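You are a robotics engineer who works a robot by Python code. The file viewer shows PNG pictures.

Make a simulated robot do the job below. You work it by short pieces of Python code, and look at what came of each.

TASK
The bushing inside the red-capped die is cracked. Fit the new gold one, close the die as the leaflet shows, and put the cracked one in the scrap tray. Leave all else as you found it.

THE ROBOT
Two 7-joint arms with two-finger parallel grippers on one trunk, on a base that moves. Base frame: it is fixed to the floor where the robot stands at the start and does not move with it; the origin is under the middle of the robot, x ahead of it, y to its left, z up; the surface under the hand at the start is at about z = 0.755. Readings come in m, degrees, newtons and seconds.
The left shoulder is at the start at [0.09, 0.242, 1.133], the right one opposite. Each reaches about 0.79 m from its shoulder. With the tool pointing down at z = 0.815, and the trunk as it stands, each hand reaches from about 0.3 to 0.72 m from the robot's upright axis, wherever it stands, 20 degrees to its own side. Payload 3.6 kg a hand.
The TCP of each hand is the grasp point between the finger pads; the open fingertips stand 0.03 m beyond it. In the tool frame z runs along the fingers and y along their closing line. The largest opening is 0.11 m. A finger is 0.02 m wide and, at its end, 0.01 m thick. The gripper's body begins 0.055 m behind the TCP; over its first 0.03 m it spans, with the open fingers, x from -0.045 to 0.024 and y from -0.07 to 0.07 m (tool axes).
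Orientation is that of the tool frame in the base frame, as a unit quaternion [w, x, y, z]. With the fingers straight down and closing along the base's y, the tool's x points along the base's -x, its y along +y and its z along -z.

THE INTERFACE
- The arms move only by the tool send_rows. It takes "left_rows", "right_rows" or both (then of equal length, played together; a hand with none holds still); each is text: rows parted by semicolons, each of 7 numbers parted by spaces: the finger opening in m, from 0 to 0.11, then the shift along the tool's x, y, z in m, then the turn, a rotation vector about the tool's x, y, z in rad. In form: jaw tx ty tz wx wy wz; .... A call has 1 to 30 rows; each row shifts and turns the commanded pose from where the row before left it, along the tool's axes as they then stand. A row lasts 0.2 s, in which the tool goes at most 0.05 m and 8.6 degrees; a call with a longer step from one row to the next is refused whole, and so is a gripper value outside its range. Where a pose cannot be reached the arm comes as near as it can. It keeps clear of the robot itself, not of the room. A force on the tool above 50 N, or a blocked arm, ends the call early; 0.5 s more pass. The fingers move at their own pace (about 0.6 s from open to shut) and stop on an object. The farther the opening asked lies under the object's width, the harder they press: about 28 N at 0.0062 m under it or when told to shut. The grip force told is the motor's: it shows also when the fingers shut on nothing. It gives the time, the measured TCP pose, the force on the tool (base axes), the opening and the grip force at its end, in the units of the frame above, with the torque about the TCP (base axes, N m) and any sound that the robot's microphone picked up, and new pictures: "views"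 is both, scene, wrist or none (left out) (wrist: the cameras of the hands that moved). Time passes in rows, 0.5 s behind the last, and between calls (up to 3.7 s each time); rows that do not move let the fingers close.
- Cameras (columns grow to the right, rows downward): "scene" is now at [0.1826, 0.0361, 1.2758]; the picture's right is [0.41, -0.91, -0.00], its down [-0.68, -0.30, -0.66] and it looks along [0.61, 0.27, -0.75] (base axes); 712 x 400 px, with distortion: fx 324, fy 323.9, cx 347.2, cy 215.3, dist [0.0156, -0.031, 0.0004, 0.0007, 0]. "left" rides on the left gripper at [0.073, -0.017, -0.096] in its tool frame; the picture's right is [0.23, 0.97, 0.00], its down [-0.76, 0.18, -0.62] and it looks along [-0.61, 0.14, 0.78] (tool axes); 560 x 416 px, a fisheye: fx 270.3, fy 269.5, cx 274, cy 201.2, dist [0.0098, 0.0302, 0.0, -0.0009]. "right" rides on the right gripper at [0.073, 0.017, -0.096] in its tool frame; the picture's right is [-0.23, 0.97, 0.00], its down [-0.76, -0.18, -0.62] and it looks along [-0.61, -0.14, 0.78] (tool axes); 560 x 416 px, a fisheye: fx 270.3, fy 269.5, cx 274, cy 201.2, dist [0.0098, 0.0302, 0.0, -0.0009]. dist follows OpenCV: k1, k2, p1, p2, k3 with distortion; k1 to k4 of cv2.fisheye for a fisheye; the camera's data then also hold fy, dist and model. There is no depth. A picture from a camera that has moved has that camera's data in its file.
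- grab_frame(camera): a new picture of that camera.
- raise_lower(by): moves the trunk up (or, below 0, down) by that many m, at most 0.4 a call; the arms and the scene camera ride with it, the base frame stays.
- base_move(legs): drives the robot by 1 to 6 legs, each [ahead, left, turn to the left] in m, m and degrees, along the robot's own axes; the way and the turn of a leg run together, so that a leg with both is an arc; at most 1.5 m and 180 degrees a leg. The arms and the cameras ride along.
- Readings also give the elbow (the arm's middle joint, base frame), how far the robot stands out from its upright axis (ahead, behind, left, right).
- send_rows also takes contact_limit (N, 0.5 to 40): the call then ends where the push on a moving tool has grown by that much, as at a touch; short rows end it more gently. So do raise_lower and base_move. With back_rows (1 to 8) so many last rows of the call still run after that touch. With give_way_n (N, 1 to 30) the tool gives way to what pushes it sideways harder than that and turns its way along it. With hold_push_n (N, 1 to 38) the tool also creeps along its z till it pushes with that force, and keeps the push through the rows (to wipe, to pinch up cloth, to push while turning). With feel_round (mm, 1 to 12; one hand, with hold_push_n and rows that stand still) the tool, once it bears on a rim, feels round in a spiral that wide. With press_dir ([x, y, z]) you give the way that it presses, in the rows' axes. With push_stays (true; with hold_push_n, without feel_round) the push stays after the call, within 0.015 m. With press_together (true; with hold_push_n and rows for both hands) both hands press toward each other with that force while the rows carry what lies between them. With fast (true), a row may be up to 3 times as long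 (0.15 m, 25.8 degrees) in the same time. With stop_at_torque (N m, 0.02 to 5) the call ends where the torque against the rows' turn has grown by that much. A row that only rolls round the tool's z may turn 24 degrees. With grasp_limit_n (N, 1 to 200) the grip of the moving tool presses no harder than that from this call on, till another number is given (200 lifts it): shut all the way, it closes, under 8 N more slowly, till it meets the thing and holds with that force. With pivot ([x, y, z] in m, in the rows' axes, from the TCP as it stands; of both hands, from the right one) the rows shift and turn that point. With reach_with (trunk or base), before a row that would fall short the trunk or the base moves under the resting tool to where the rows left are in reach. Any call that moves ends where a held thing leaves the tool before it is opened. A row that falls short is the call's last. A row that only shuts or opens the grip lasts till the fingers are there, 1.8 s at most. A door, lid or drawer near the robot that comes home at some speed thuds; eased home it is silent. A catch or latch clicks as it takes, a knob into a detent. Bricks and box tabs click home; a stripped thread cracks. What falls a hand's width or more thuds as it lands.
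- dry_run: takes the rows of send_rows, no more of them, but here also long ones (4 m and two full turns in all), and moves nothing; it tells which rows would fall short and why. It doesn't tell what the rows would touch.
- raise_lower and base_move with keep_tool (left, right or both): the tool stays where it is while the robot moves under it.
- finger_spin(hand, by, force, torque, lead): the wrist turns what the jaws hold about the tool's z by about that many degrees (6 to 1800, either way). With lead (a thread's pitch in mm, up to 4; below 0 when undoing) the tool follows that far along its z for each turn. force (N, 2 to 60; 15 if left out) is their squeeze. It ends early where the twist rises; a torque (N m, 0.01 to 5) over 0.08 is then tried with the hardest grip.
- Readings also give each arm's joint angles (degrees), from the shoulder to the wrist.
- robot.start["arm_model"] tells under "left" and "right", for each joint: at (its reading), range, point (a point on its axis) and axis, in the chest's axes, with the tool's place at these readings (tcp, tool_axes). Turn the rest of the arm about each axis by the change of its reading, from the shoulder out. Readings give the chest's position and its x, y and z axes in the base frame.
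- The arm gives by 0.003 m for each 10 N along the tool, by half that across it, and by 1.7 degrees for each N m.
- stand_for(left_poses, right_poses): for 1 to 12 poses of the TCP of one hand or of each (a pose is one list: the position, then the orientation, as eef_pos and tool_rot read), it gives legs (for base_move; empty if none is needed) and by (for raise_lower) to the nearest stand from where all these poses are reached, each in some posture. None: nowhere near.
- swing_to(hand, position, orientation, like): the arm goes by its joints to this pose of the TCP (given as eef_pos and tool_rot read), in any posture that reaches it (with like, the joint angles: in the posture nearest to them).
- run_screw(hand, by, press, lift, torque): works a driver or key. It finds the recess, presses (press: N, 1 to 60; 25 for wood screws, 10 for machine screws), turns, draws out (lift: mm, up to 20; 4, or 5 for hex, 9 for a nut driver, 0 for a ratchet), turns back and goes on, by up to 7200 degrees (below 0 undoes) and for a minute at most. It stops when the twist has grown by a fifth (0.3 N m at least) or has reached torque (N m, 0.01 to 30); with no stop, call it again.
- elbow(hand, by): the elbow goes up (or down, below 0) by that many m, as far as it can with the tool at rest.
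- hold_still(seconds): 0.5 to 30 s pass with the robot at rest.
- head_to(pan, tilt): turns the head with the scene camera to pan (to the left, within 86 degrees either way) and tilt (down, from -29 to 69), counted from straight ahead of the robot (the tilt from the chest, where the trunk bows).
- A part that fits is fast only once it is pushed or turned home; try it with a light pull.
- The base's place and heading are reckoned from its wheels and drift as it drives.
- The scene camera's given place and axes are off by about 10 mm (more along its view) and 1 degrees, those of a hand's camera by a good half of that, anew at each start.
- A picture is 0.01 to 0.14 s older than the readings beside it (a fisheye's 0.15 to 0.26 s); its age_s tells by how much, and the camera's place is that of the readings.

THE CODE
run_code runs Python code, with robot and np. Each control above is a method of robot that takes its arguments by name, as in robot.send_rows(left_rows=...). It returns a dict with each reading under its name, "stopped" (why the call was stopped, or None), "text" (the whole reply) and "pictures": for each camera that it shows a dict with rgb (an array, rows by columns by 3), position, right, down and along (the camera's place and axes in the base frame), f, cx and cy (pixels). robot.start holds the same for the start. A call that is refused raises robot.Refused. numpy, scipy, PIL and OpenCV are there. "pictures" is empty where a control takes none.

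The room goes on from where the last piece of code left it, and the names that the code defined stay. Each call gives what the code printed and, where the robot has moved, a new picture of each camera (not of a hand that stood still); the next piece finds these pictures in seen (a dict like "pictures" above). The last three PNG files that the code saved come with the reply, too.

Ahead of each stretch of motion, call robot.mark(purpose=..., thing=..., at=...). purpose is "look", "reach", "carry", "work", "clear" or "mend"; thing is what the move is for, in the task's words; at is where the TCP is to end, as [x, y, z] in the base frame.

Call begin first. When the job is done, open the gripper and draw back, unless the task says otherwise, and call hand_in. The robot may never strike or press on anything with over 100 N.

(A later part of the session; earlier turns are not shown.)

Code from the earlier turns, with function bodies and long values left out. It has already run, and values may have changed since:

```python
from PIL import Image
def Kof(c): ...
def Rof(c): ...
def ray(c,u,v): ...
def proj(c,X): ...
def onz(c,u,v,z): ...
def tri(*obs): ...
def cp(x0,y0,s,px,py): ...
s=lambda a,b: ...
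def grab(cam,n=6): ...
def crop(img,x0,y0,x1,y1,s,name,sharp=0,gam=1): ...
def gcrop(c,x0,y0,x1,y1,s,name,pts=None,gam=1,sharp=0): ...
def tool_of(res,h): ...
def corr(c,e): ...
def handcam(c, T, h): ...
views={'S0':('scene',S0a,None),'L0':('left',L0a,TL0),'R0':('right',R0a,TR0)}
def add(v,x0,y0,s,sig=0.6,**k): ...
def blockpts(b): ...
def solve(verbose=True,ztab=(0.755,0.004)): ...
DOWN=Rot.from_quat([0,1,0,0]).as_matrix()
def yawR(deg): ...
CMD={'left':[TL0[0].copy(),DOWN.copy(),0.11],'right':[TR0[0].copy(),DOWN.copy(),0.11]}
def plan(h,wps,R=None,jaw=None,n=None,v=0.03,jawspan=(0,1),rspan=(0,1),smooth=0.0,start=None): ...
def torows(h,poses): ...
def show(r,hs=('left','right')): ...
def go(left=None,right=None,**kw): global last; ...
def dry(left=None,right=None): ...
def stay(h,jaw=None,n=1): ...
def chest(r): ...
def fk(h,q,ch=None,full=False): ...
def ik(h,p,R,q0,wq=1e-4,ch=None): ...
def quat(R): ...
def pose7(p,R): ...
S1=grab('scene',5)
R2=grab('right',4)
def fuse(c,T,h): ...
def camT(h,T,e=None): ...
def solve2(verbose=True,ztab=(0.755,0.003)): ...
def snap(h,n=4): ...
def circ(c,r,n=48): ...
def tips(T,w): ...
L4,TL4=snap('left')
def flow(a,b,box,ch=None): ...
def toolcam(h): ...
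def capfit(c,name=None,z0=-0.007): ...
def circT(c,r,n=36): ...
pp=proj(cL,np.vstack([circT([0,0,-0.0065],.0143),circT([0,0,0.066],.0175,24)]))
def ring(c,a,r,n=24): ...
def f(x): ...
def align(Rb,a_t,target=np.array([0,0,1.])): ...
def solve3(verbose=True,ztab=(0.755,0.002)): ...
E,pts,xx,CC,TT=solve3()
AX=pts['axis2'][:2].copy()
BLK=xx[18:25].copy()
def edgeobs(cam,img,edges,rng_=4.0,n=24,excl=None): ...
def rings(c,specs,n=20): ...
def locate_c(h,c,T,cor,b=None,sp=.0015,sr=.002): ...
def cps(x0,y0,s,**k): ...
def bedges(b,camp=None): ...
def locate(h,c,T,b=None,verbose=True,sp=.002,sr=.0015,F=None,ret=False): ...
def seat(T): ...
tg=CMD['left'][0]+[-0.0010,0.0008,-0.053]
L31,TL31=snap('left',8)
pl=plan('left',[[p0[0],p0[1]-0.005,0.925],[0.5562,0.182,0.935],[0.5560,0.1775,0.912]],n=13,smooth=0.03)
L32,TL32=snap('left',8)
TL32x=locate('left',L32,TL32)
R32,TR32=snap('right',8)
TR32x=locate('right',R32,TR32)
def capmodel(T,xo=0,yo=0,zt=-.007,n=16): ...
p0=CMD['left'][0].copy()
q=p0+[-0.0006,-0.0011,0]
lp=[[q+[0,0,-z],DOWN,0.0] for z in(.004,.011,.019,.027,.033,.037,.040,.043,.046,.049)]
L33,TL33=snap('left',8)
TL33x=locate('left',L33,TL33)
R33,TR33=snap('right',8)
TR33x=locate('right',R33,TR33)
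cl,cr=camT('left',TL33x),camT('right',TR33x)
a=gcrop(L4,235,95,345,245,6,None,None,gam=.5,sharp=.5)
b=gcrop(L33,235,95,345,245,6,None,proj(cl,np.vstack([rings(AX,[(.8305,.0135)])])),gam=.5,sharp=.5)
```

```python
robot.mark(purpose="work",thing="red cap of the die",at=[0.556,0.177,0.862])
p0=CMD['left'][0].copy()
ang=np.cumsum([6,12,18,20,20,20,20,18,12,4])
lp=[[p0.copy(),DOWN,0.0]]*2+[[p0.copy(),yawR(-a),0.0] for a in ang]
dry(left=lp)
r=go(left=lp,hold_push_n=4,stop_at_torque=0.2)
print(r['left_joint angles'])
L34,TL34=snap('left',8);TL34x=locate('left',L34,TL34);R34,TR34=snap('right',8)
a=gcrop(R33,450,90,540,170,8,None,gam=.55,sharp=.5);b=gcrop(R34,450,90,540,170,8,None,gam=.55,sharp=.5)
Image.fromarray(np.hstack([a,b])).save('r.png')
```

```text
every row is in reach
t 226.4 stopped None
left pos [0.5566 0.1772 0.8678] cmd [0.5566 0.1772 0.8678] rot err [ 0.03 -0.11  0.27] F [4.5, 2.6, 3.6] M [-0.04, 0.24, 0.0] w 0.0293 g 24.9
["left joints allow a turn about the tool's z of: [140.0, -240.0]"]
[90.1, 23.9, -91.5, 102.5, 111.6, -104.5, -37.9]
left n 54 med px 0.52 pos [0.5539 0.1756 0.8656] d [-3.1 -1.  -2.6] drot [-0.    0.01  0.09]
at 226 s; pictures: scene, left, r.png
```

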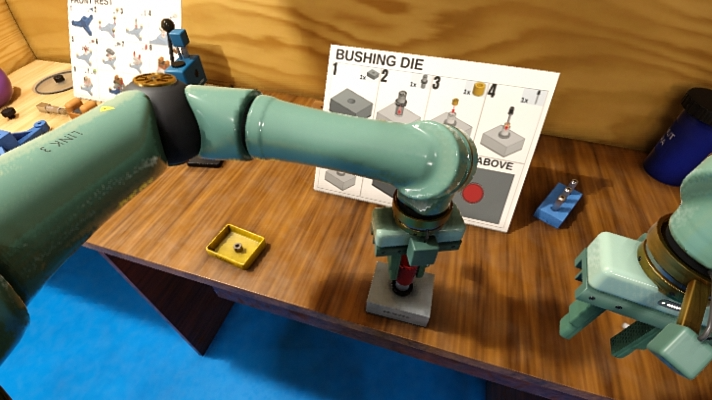

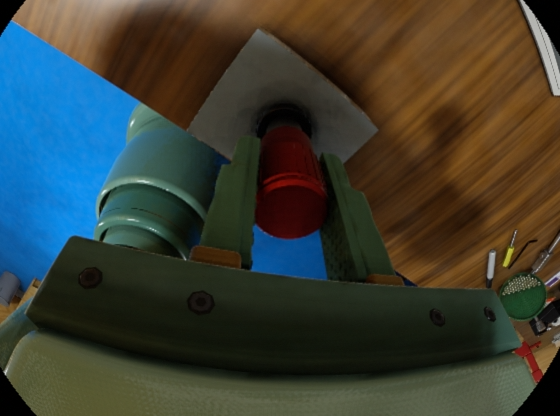

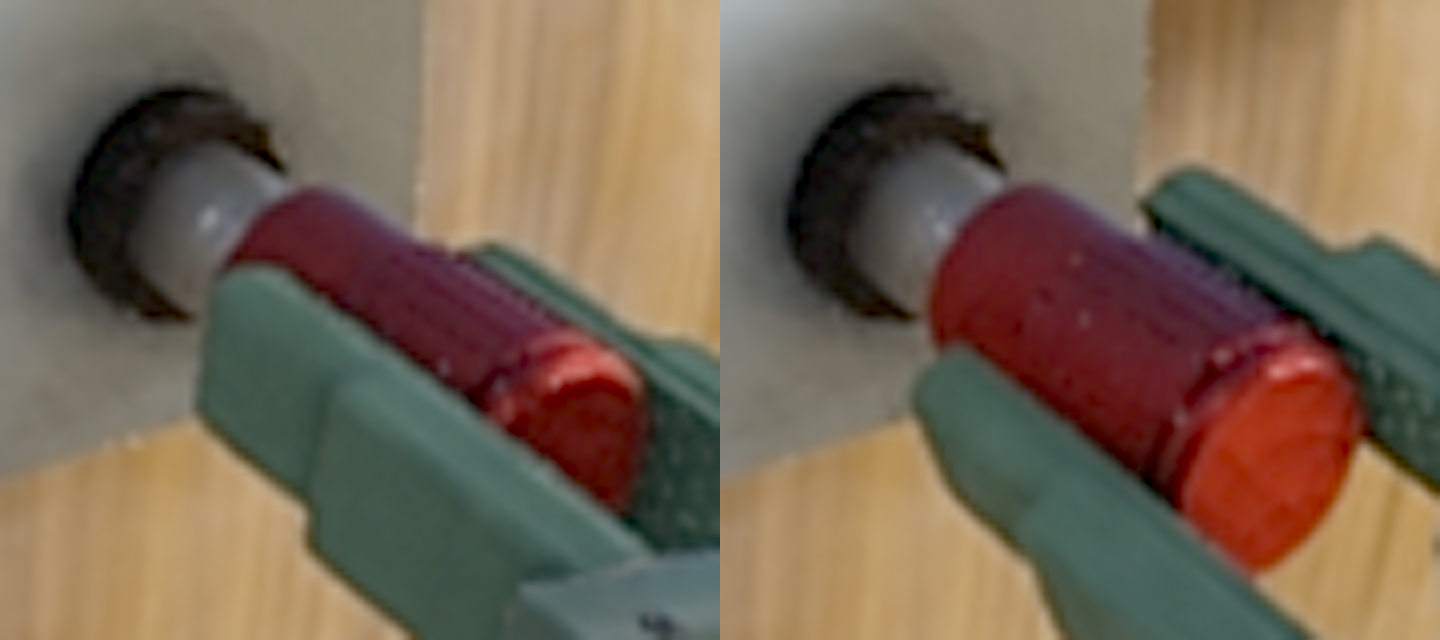

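```python
r=robot.finger_spin(hand='left',by=1800,force=15,lead=1.4,torque=0.2); last=r
print(r['text'])
```

```text
time_s: 284.3
left_eef_pos: [0.5566, 0.1757, 0.8642]
left_tool_rot: [-0.001, -0.705, 0.709, -0.001]
left_contact_force: [-0.6, -0.7, 0.2]
left_mean force: [-0.23, -0.35, -0.56]
left_moment: [0.02, 0.0, -0.03]
left_gripper_width: 0.0453
left_grasp_force: 0.1
left_joint angles: [83.0, 23.6, -83.5, 102.0, 110.8, -113.0, -155.9]
left_elbow: [0.4647, 0.4514, 1.0515]
right_eef_pos: [0.5034, -0.0345, 0.9558]
right_tool_rot: [-0.003, 0.002, 1.0, 0.001]
right_contact_force: [-0.3, 0.4, 0.6]
right_mean force: [0.22, 0.08, -0.1]
right_moment: [-0.01, 0.0, 0.01]
right_gripper_width: 0.0395
right_grasp_force: 0.2
right_joint angles: [121.1, 38.9, -111.3, 123.2, -107.1, 89.1, -125.9]
right_elbow: [0.4261, -0.3036, 1.2173]
trunk travel left (down, up): [-0.255, 0.508]
robot x, y, heading: [0.0919, 0.1145, 0.1]
stands out: [0.521, 0.328, 0.399, 0.487]
chest position: [0.1614, 0.1123, 1.142]
chest axes: [[0.9816, -0.0009, -0.191], [0.0009, 1.0, 0.0001], [0.191, -0.0002, 0.9816]]
head pan, tilt: [24.0, 48.3]
fingers rolled: 1020.0
strokes: 7
at 284 s; pictures: scene, left
```

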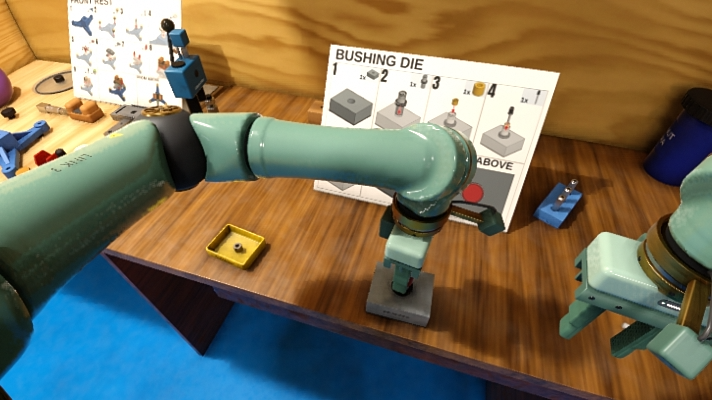

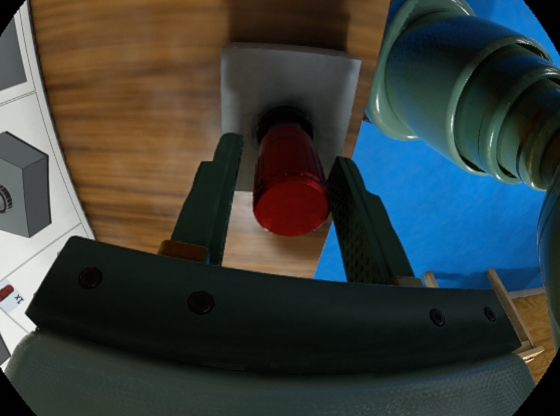

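```python
R35,TR35=snap('right',8);TR35x=locate('right',R35,TR35);cr=camT('right',TR35x)
gcrop(R35,410,55,545,170,9,'r.png',proj(cr,np.vstack([rings(AX,[(.8166,.0135),(.8672,.0138)],16),list(blockpts(BLK).values())])),gam=.55,sharp=.5)
print(onz(cr,0,0,0) if False else '')
```

```text
right n 101 med px 0.22 pos [ 0.504  -0.0332  0.9548] d [ 0.9  1.6 -0.5] drot [-0.07 -0.04  0.09]
at 284 s; pictures: r.png
```

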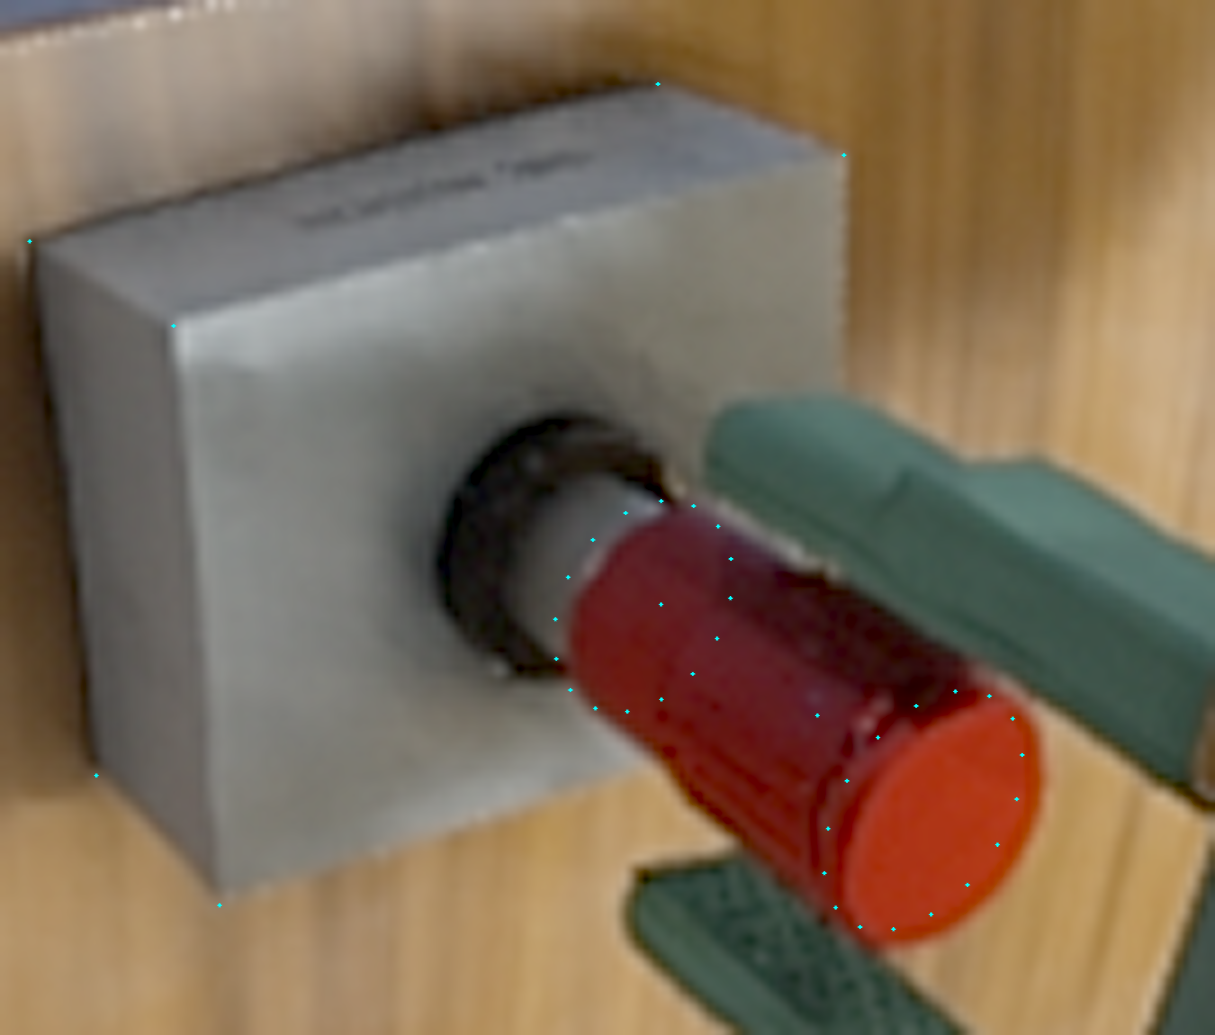

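```python
r=robot.finger_spin(hand='left',by=1000,force=15,lead=1.4,torque=0.2); last=r
print(r['text'])
```

```text
time_s: 338.3
left_eef_pos: [0.5557, 0.1771, 0.8622]
left_tool_rot: [0.0, 0.959, 0.284, 0.003]
left_contact_force: [0.0, -0.5, -0.3]
left_mean force: [0.11, 0.25, -0.08]
left_moment: [0.01, -0.02, -0.03]
left_gripper_width: 0.0459
left_grasp_force: 0.0
left_joint angles: [94.6, 23.3, -98.0, 102.0, 111.4, -97.4, -37.5]
left_elbow: [0.474, 0.4482, 1.105]
right_eef_pos: [0.5034, -0.0345, 0.9558]
right_tool_rot: [-0.003, 0.002, 1.0, 0.001]
right_contact_force: [-0.1, 0.0, 0.1]
right_mean force: [-0.1, -0.05, 0.12]
right_moment: [0.01, 0.02, 0.0]
right_gripper_width: 0.0395
right_grasp_force: 0.1
right_joint angles: [121.1, 38.9, -111.3, 123.2, -107.1, 89.1, -125.9]
right_elbow: [0.4261, -0.3036, 1.2173]
trunk travel left (down, up): [-0.255, 0.508]
robot x, y, heading: [0.0919, 0.1145, 0.1]
stands out: [0.54, 0.328, 0.398, 0.487]
chest position: [0.1614, 0.1123, 1.142]
chest axes: [[0.9816, -0.0009, -0.191], [0.0009, 1.0, 0.0], [0.191, -0.0002, 0.9816]]
head pan, tilt: [24.0, 48.3]
fingers rolled: 633.0
strokes: 6
stopped: the twist at the wrist rose to the torque asked for
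at 338 s; pictures: scene, left
```

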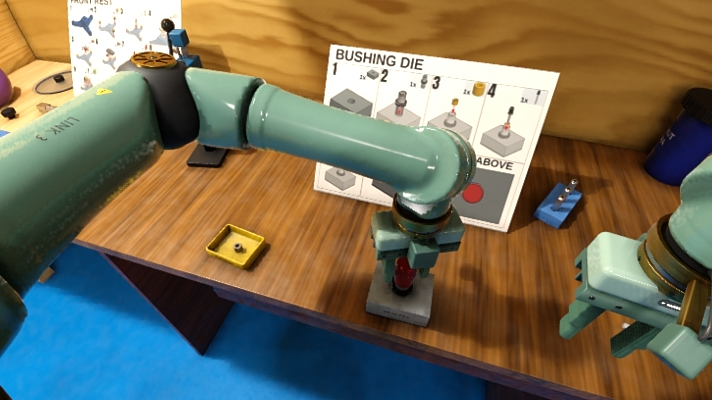

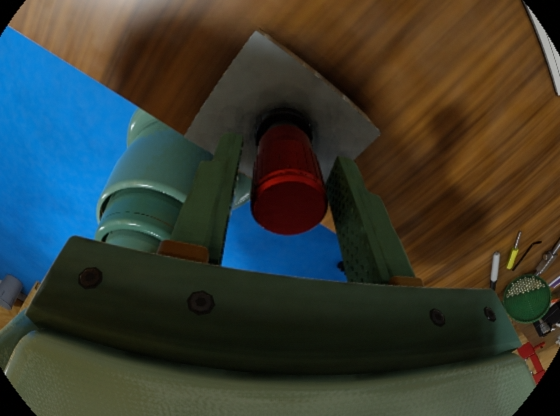

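```python
R36,TR36=snap('right',8);TR36x=locate('right',R36,TR36);cr=camT('right',TR36x)
TR2x=locate('right',R2,views['R2'][2],b=xx[18:25]);cr0=camT('right',TR2x)
sp=[(.8166,.0135),(.8672,.0138)]
a=gcrop(R2,420,85,510,165,8,None,proj(cr0,rings(xx[18:20],sp,16)),gam=.55,sharp=.5)
b=gcrop(R36,450,90,540,170,8,None,proj(cr,rings(AX,sp,16)),gam=.55,sharp=.5)
Image.fromarray(np.hstack([a,b])).save('r.png')
gcrop(R36,410,55,545,170,8,'r2.png',proj(cr,list(blockpts(BLK).values())),gam=.55,sharp=.5)
print(last['left_eef_pos'],last['left_gripper_width'],last['time_s'])
```

```text
right n 103 med px 0.22 pos [ 0.5044 -0.0331  0.9548] d [ 1.3  1.6 -0.5] drot [-0.08 -0.05  0.1 ]
right n 103 med px 0.07 pos [ 0.4962 -0.0252  0.9893] d [-0.2  0.2  0.3] drot [-0.03 -0.01  0.02]
[0.5557, 0.1771, 0.8622] 0.0459 338.3
at 338 s; pictures: r.png, r2.png
```

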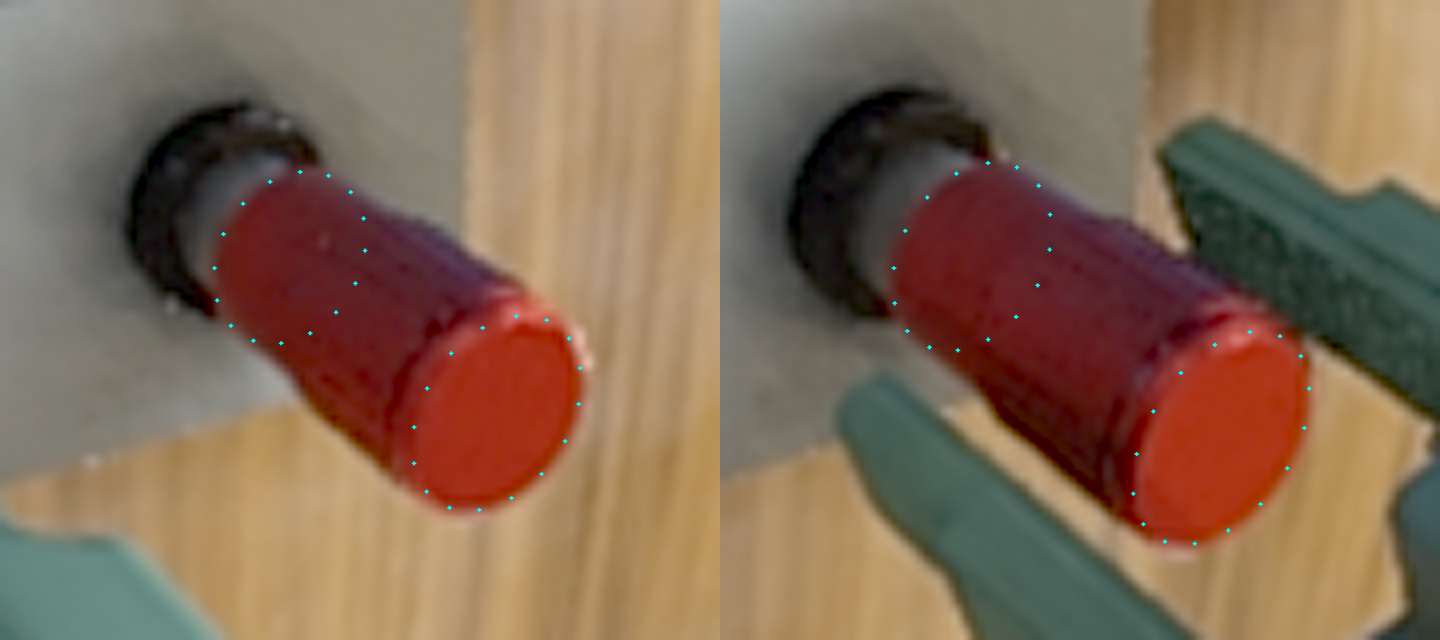

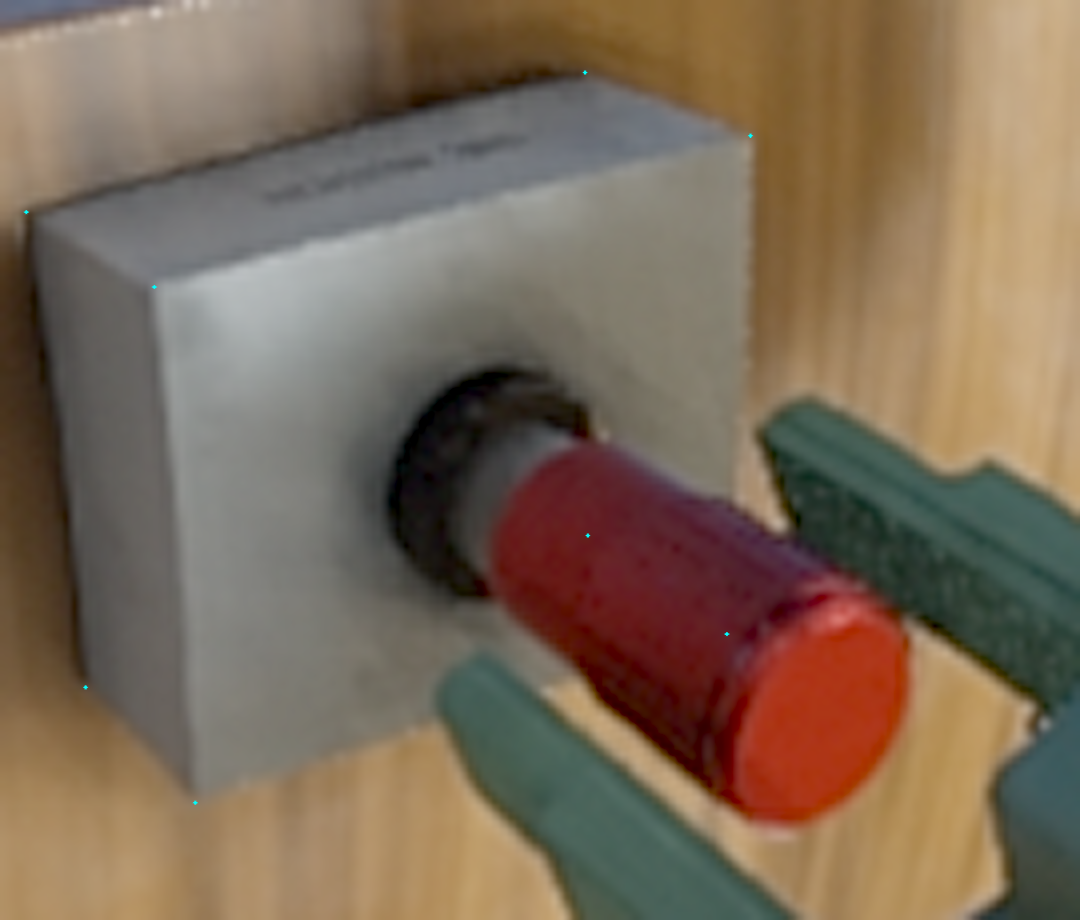

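```python
T=tool_of(last,'left'); CMD['left']=[T[0].copy(),T[1].copy(),0.046]
lp=plan('left',[T[0]+[0,0,0.10],[0.53,0.33,0.99]],jaw=0.08,n=10,smooth=0.03)
print(np.array([q[0] for q in lp])); dry(left=lp)
robot.mark(purpose="clear",thing="red cap of the die",at=[0.53,0.33,0.99])
r=go(left=lp)
S37=grab('scene',6)
a=gcrop(S1,190,200,490,340,4,None);b=gcrop(S37,190,200,490,340,4,None)
Image.fromarray(np.vstack([a,b])).save('final.png')
```

```text
[[0.5557 0.1771 0.8731]
 [0.5557 0.1771 0.8928]
 [0.5557 0.1771 0.9201]
 [0.5555 0.1784 0.9526]
 [0.5506 0.2077 0.9678]
 [0.5448 0.2422 0.974 ]
 [0.5394 0.2738 0.9798]
 [0.535  0.3003 0.9846]
 [0.5318 0.3194 0.9881]
 [0.53   0.33   0.99  ]]
every row is in reach
t 341.0 stopped None
left pos [0.5297 0.331  0.9891] cmd [0.53 0.33 0.99] rot err [-0.14  0.08 -0.  ] F [-0.5, -0.9, 0.1] M [0.0, -0.03, 0.0] w 0.0826 g 0.1
["left joints allow a turn about the tool's z of: [160.0, -240.0]"]
at 341 s; pictures: scene, left, final.png
```

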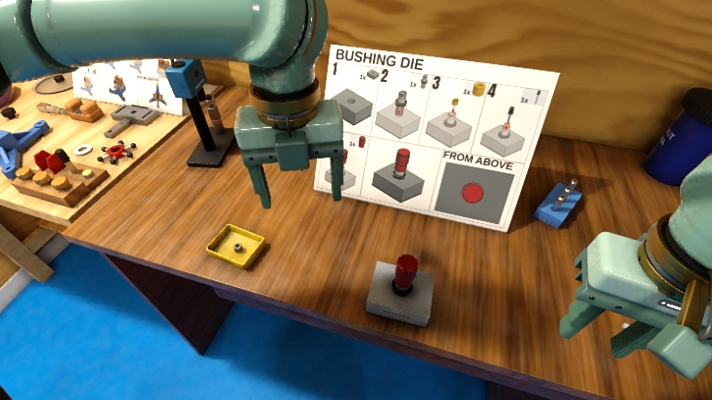

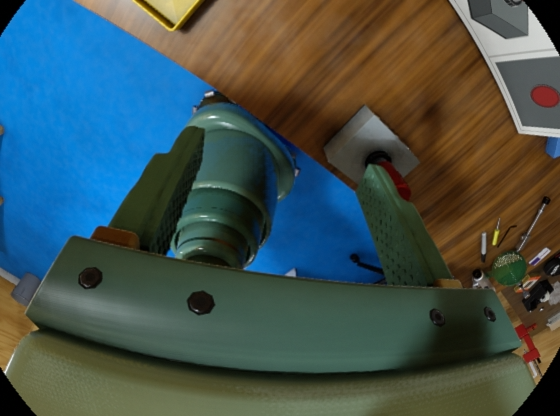

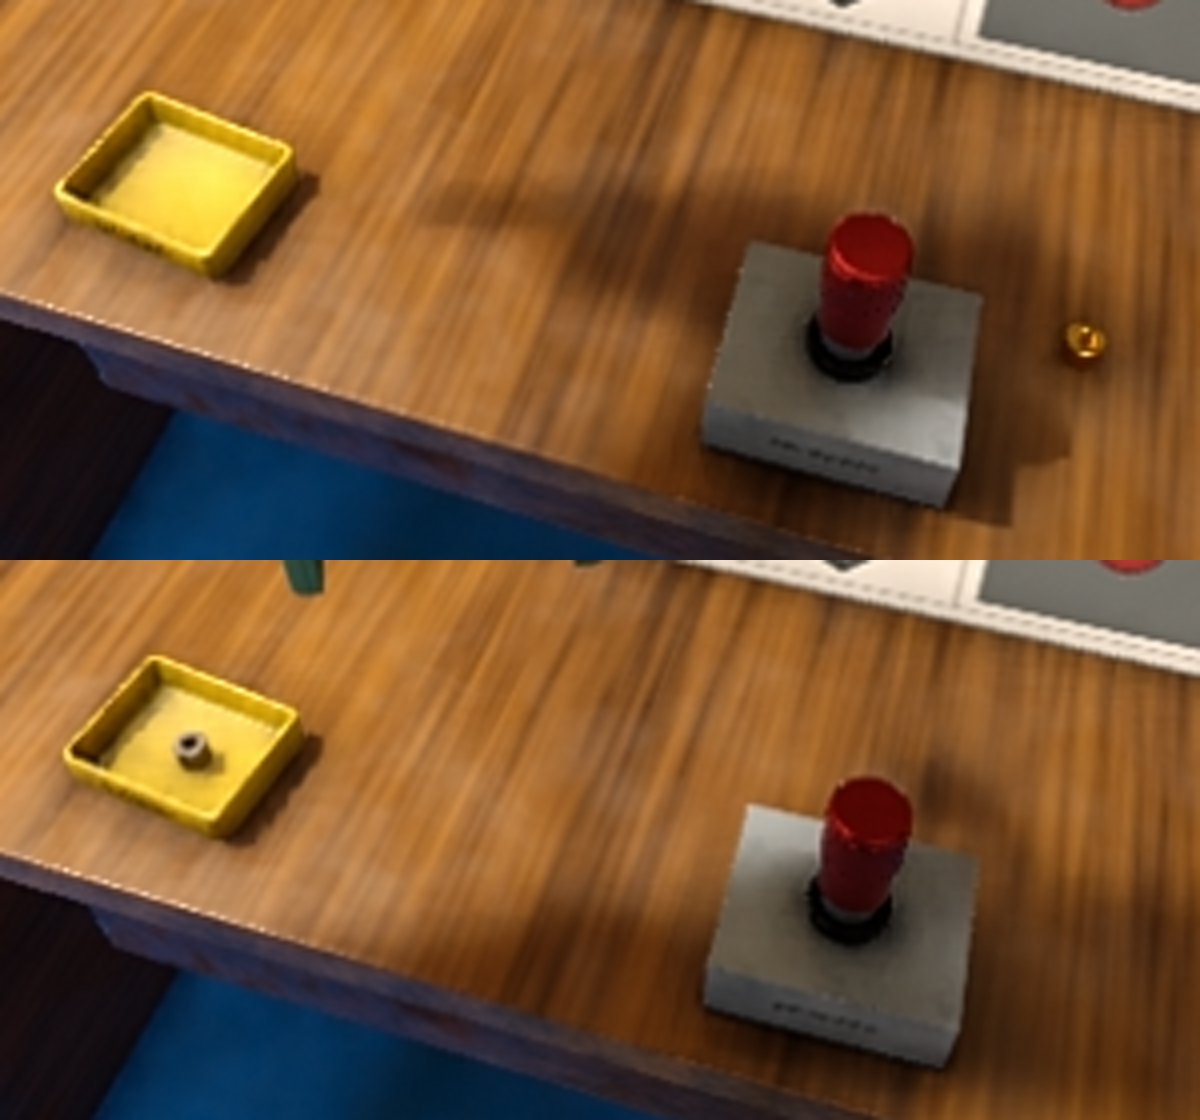

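Request:
hand_in()

```text
Handed in.
```

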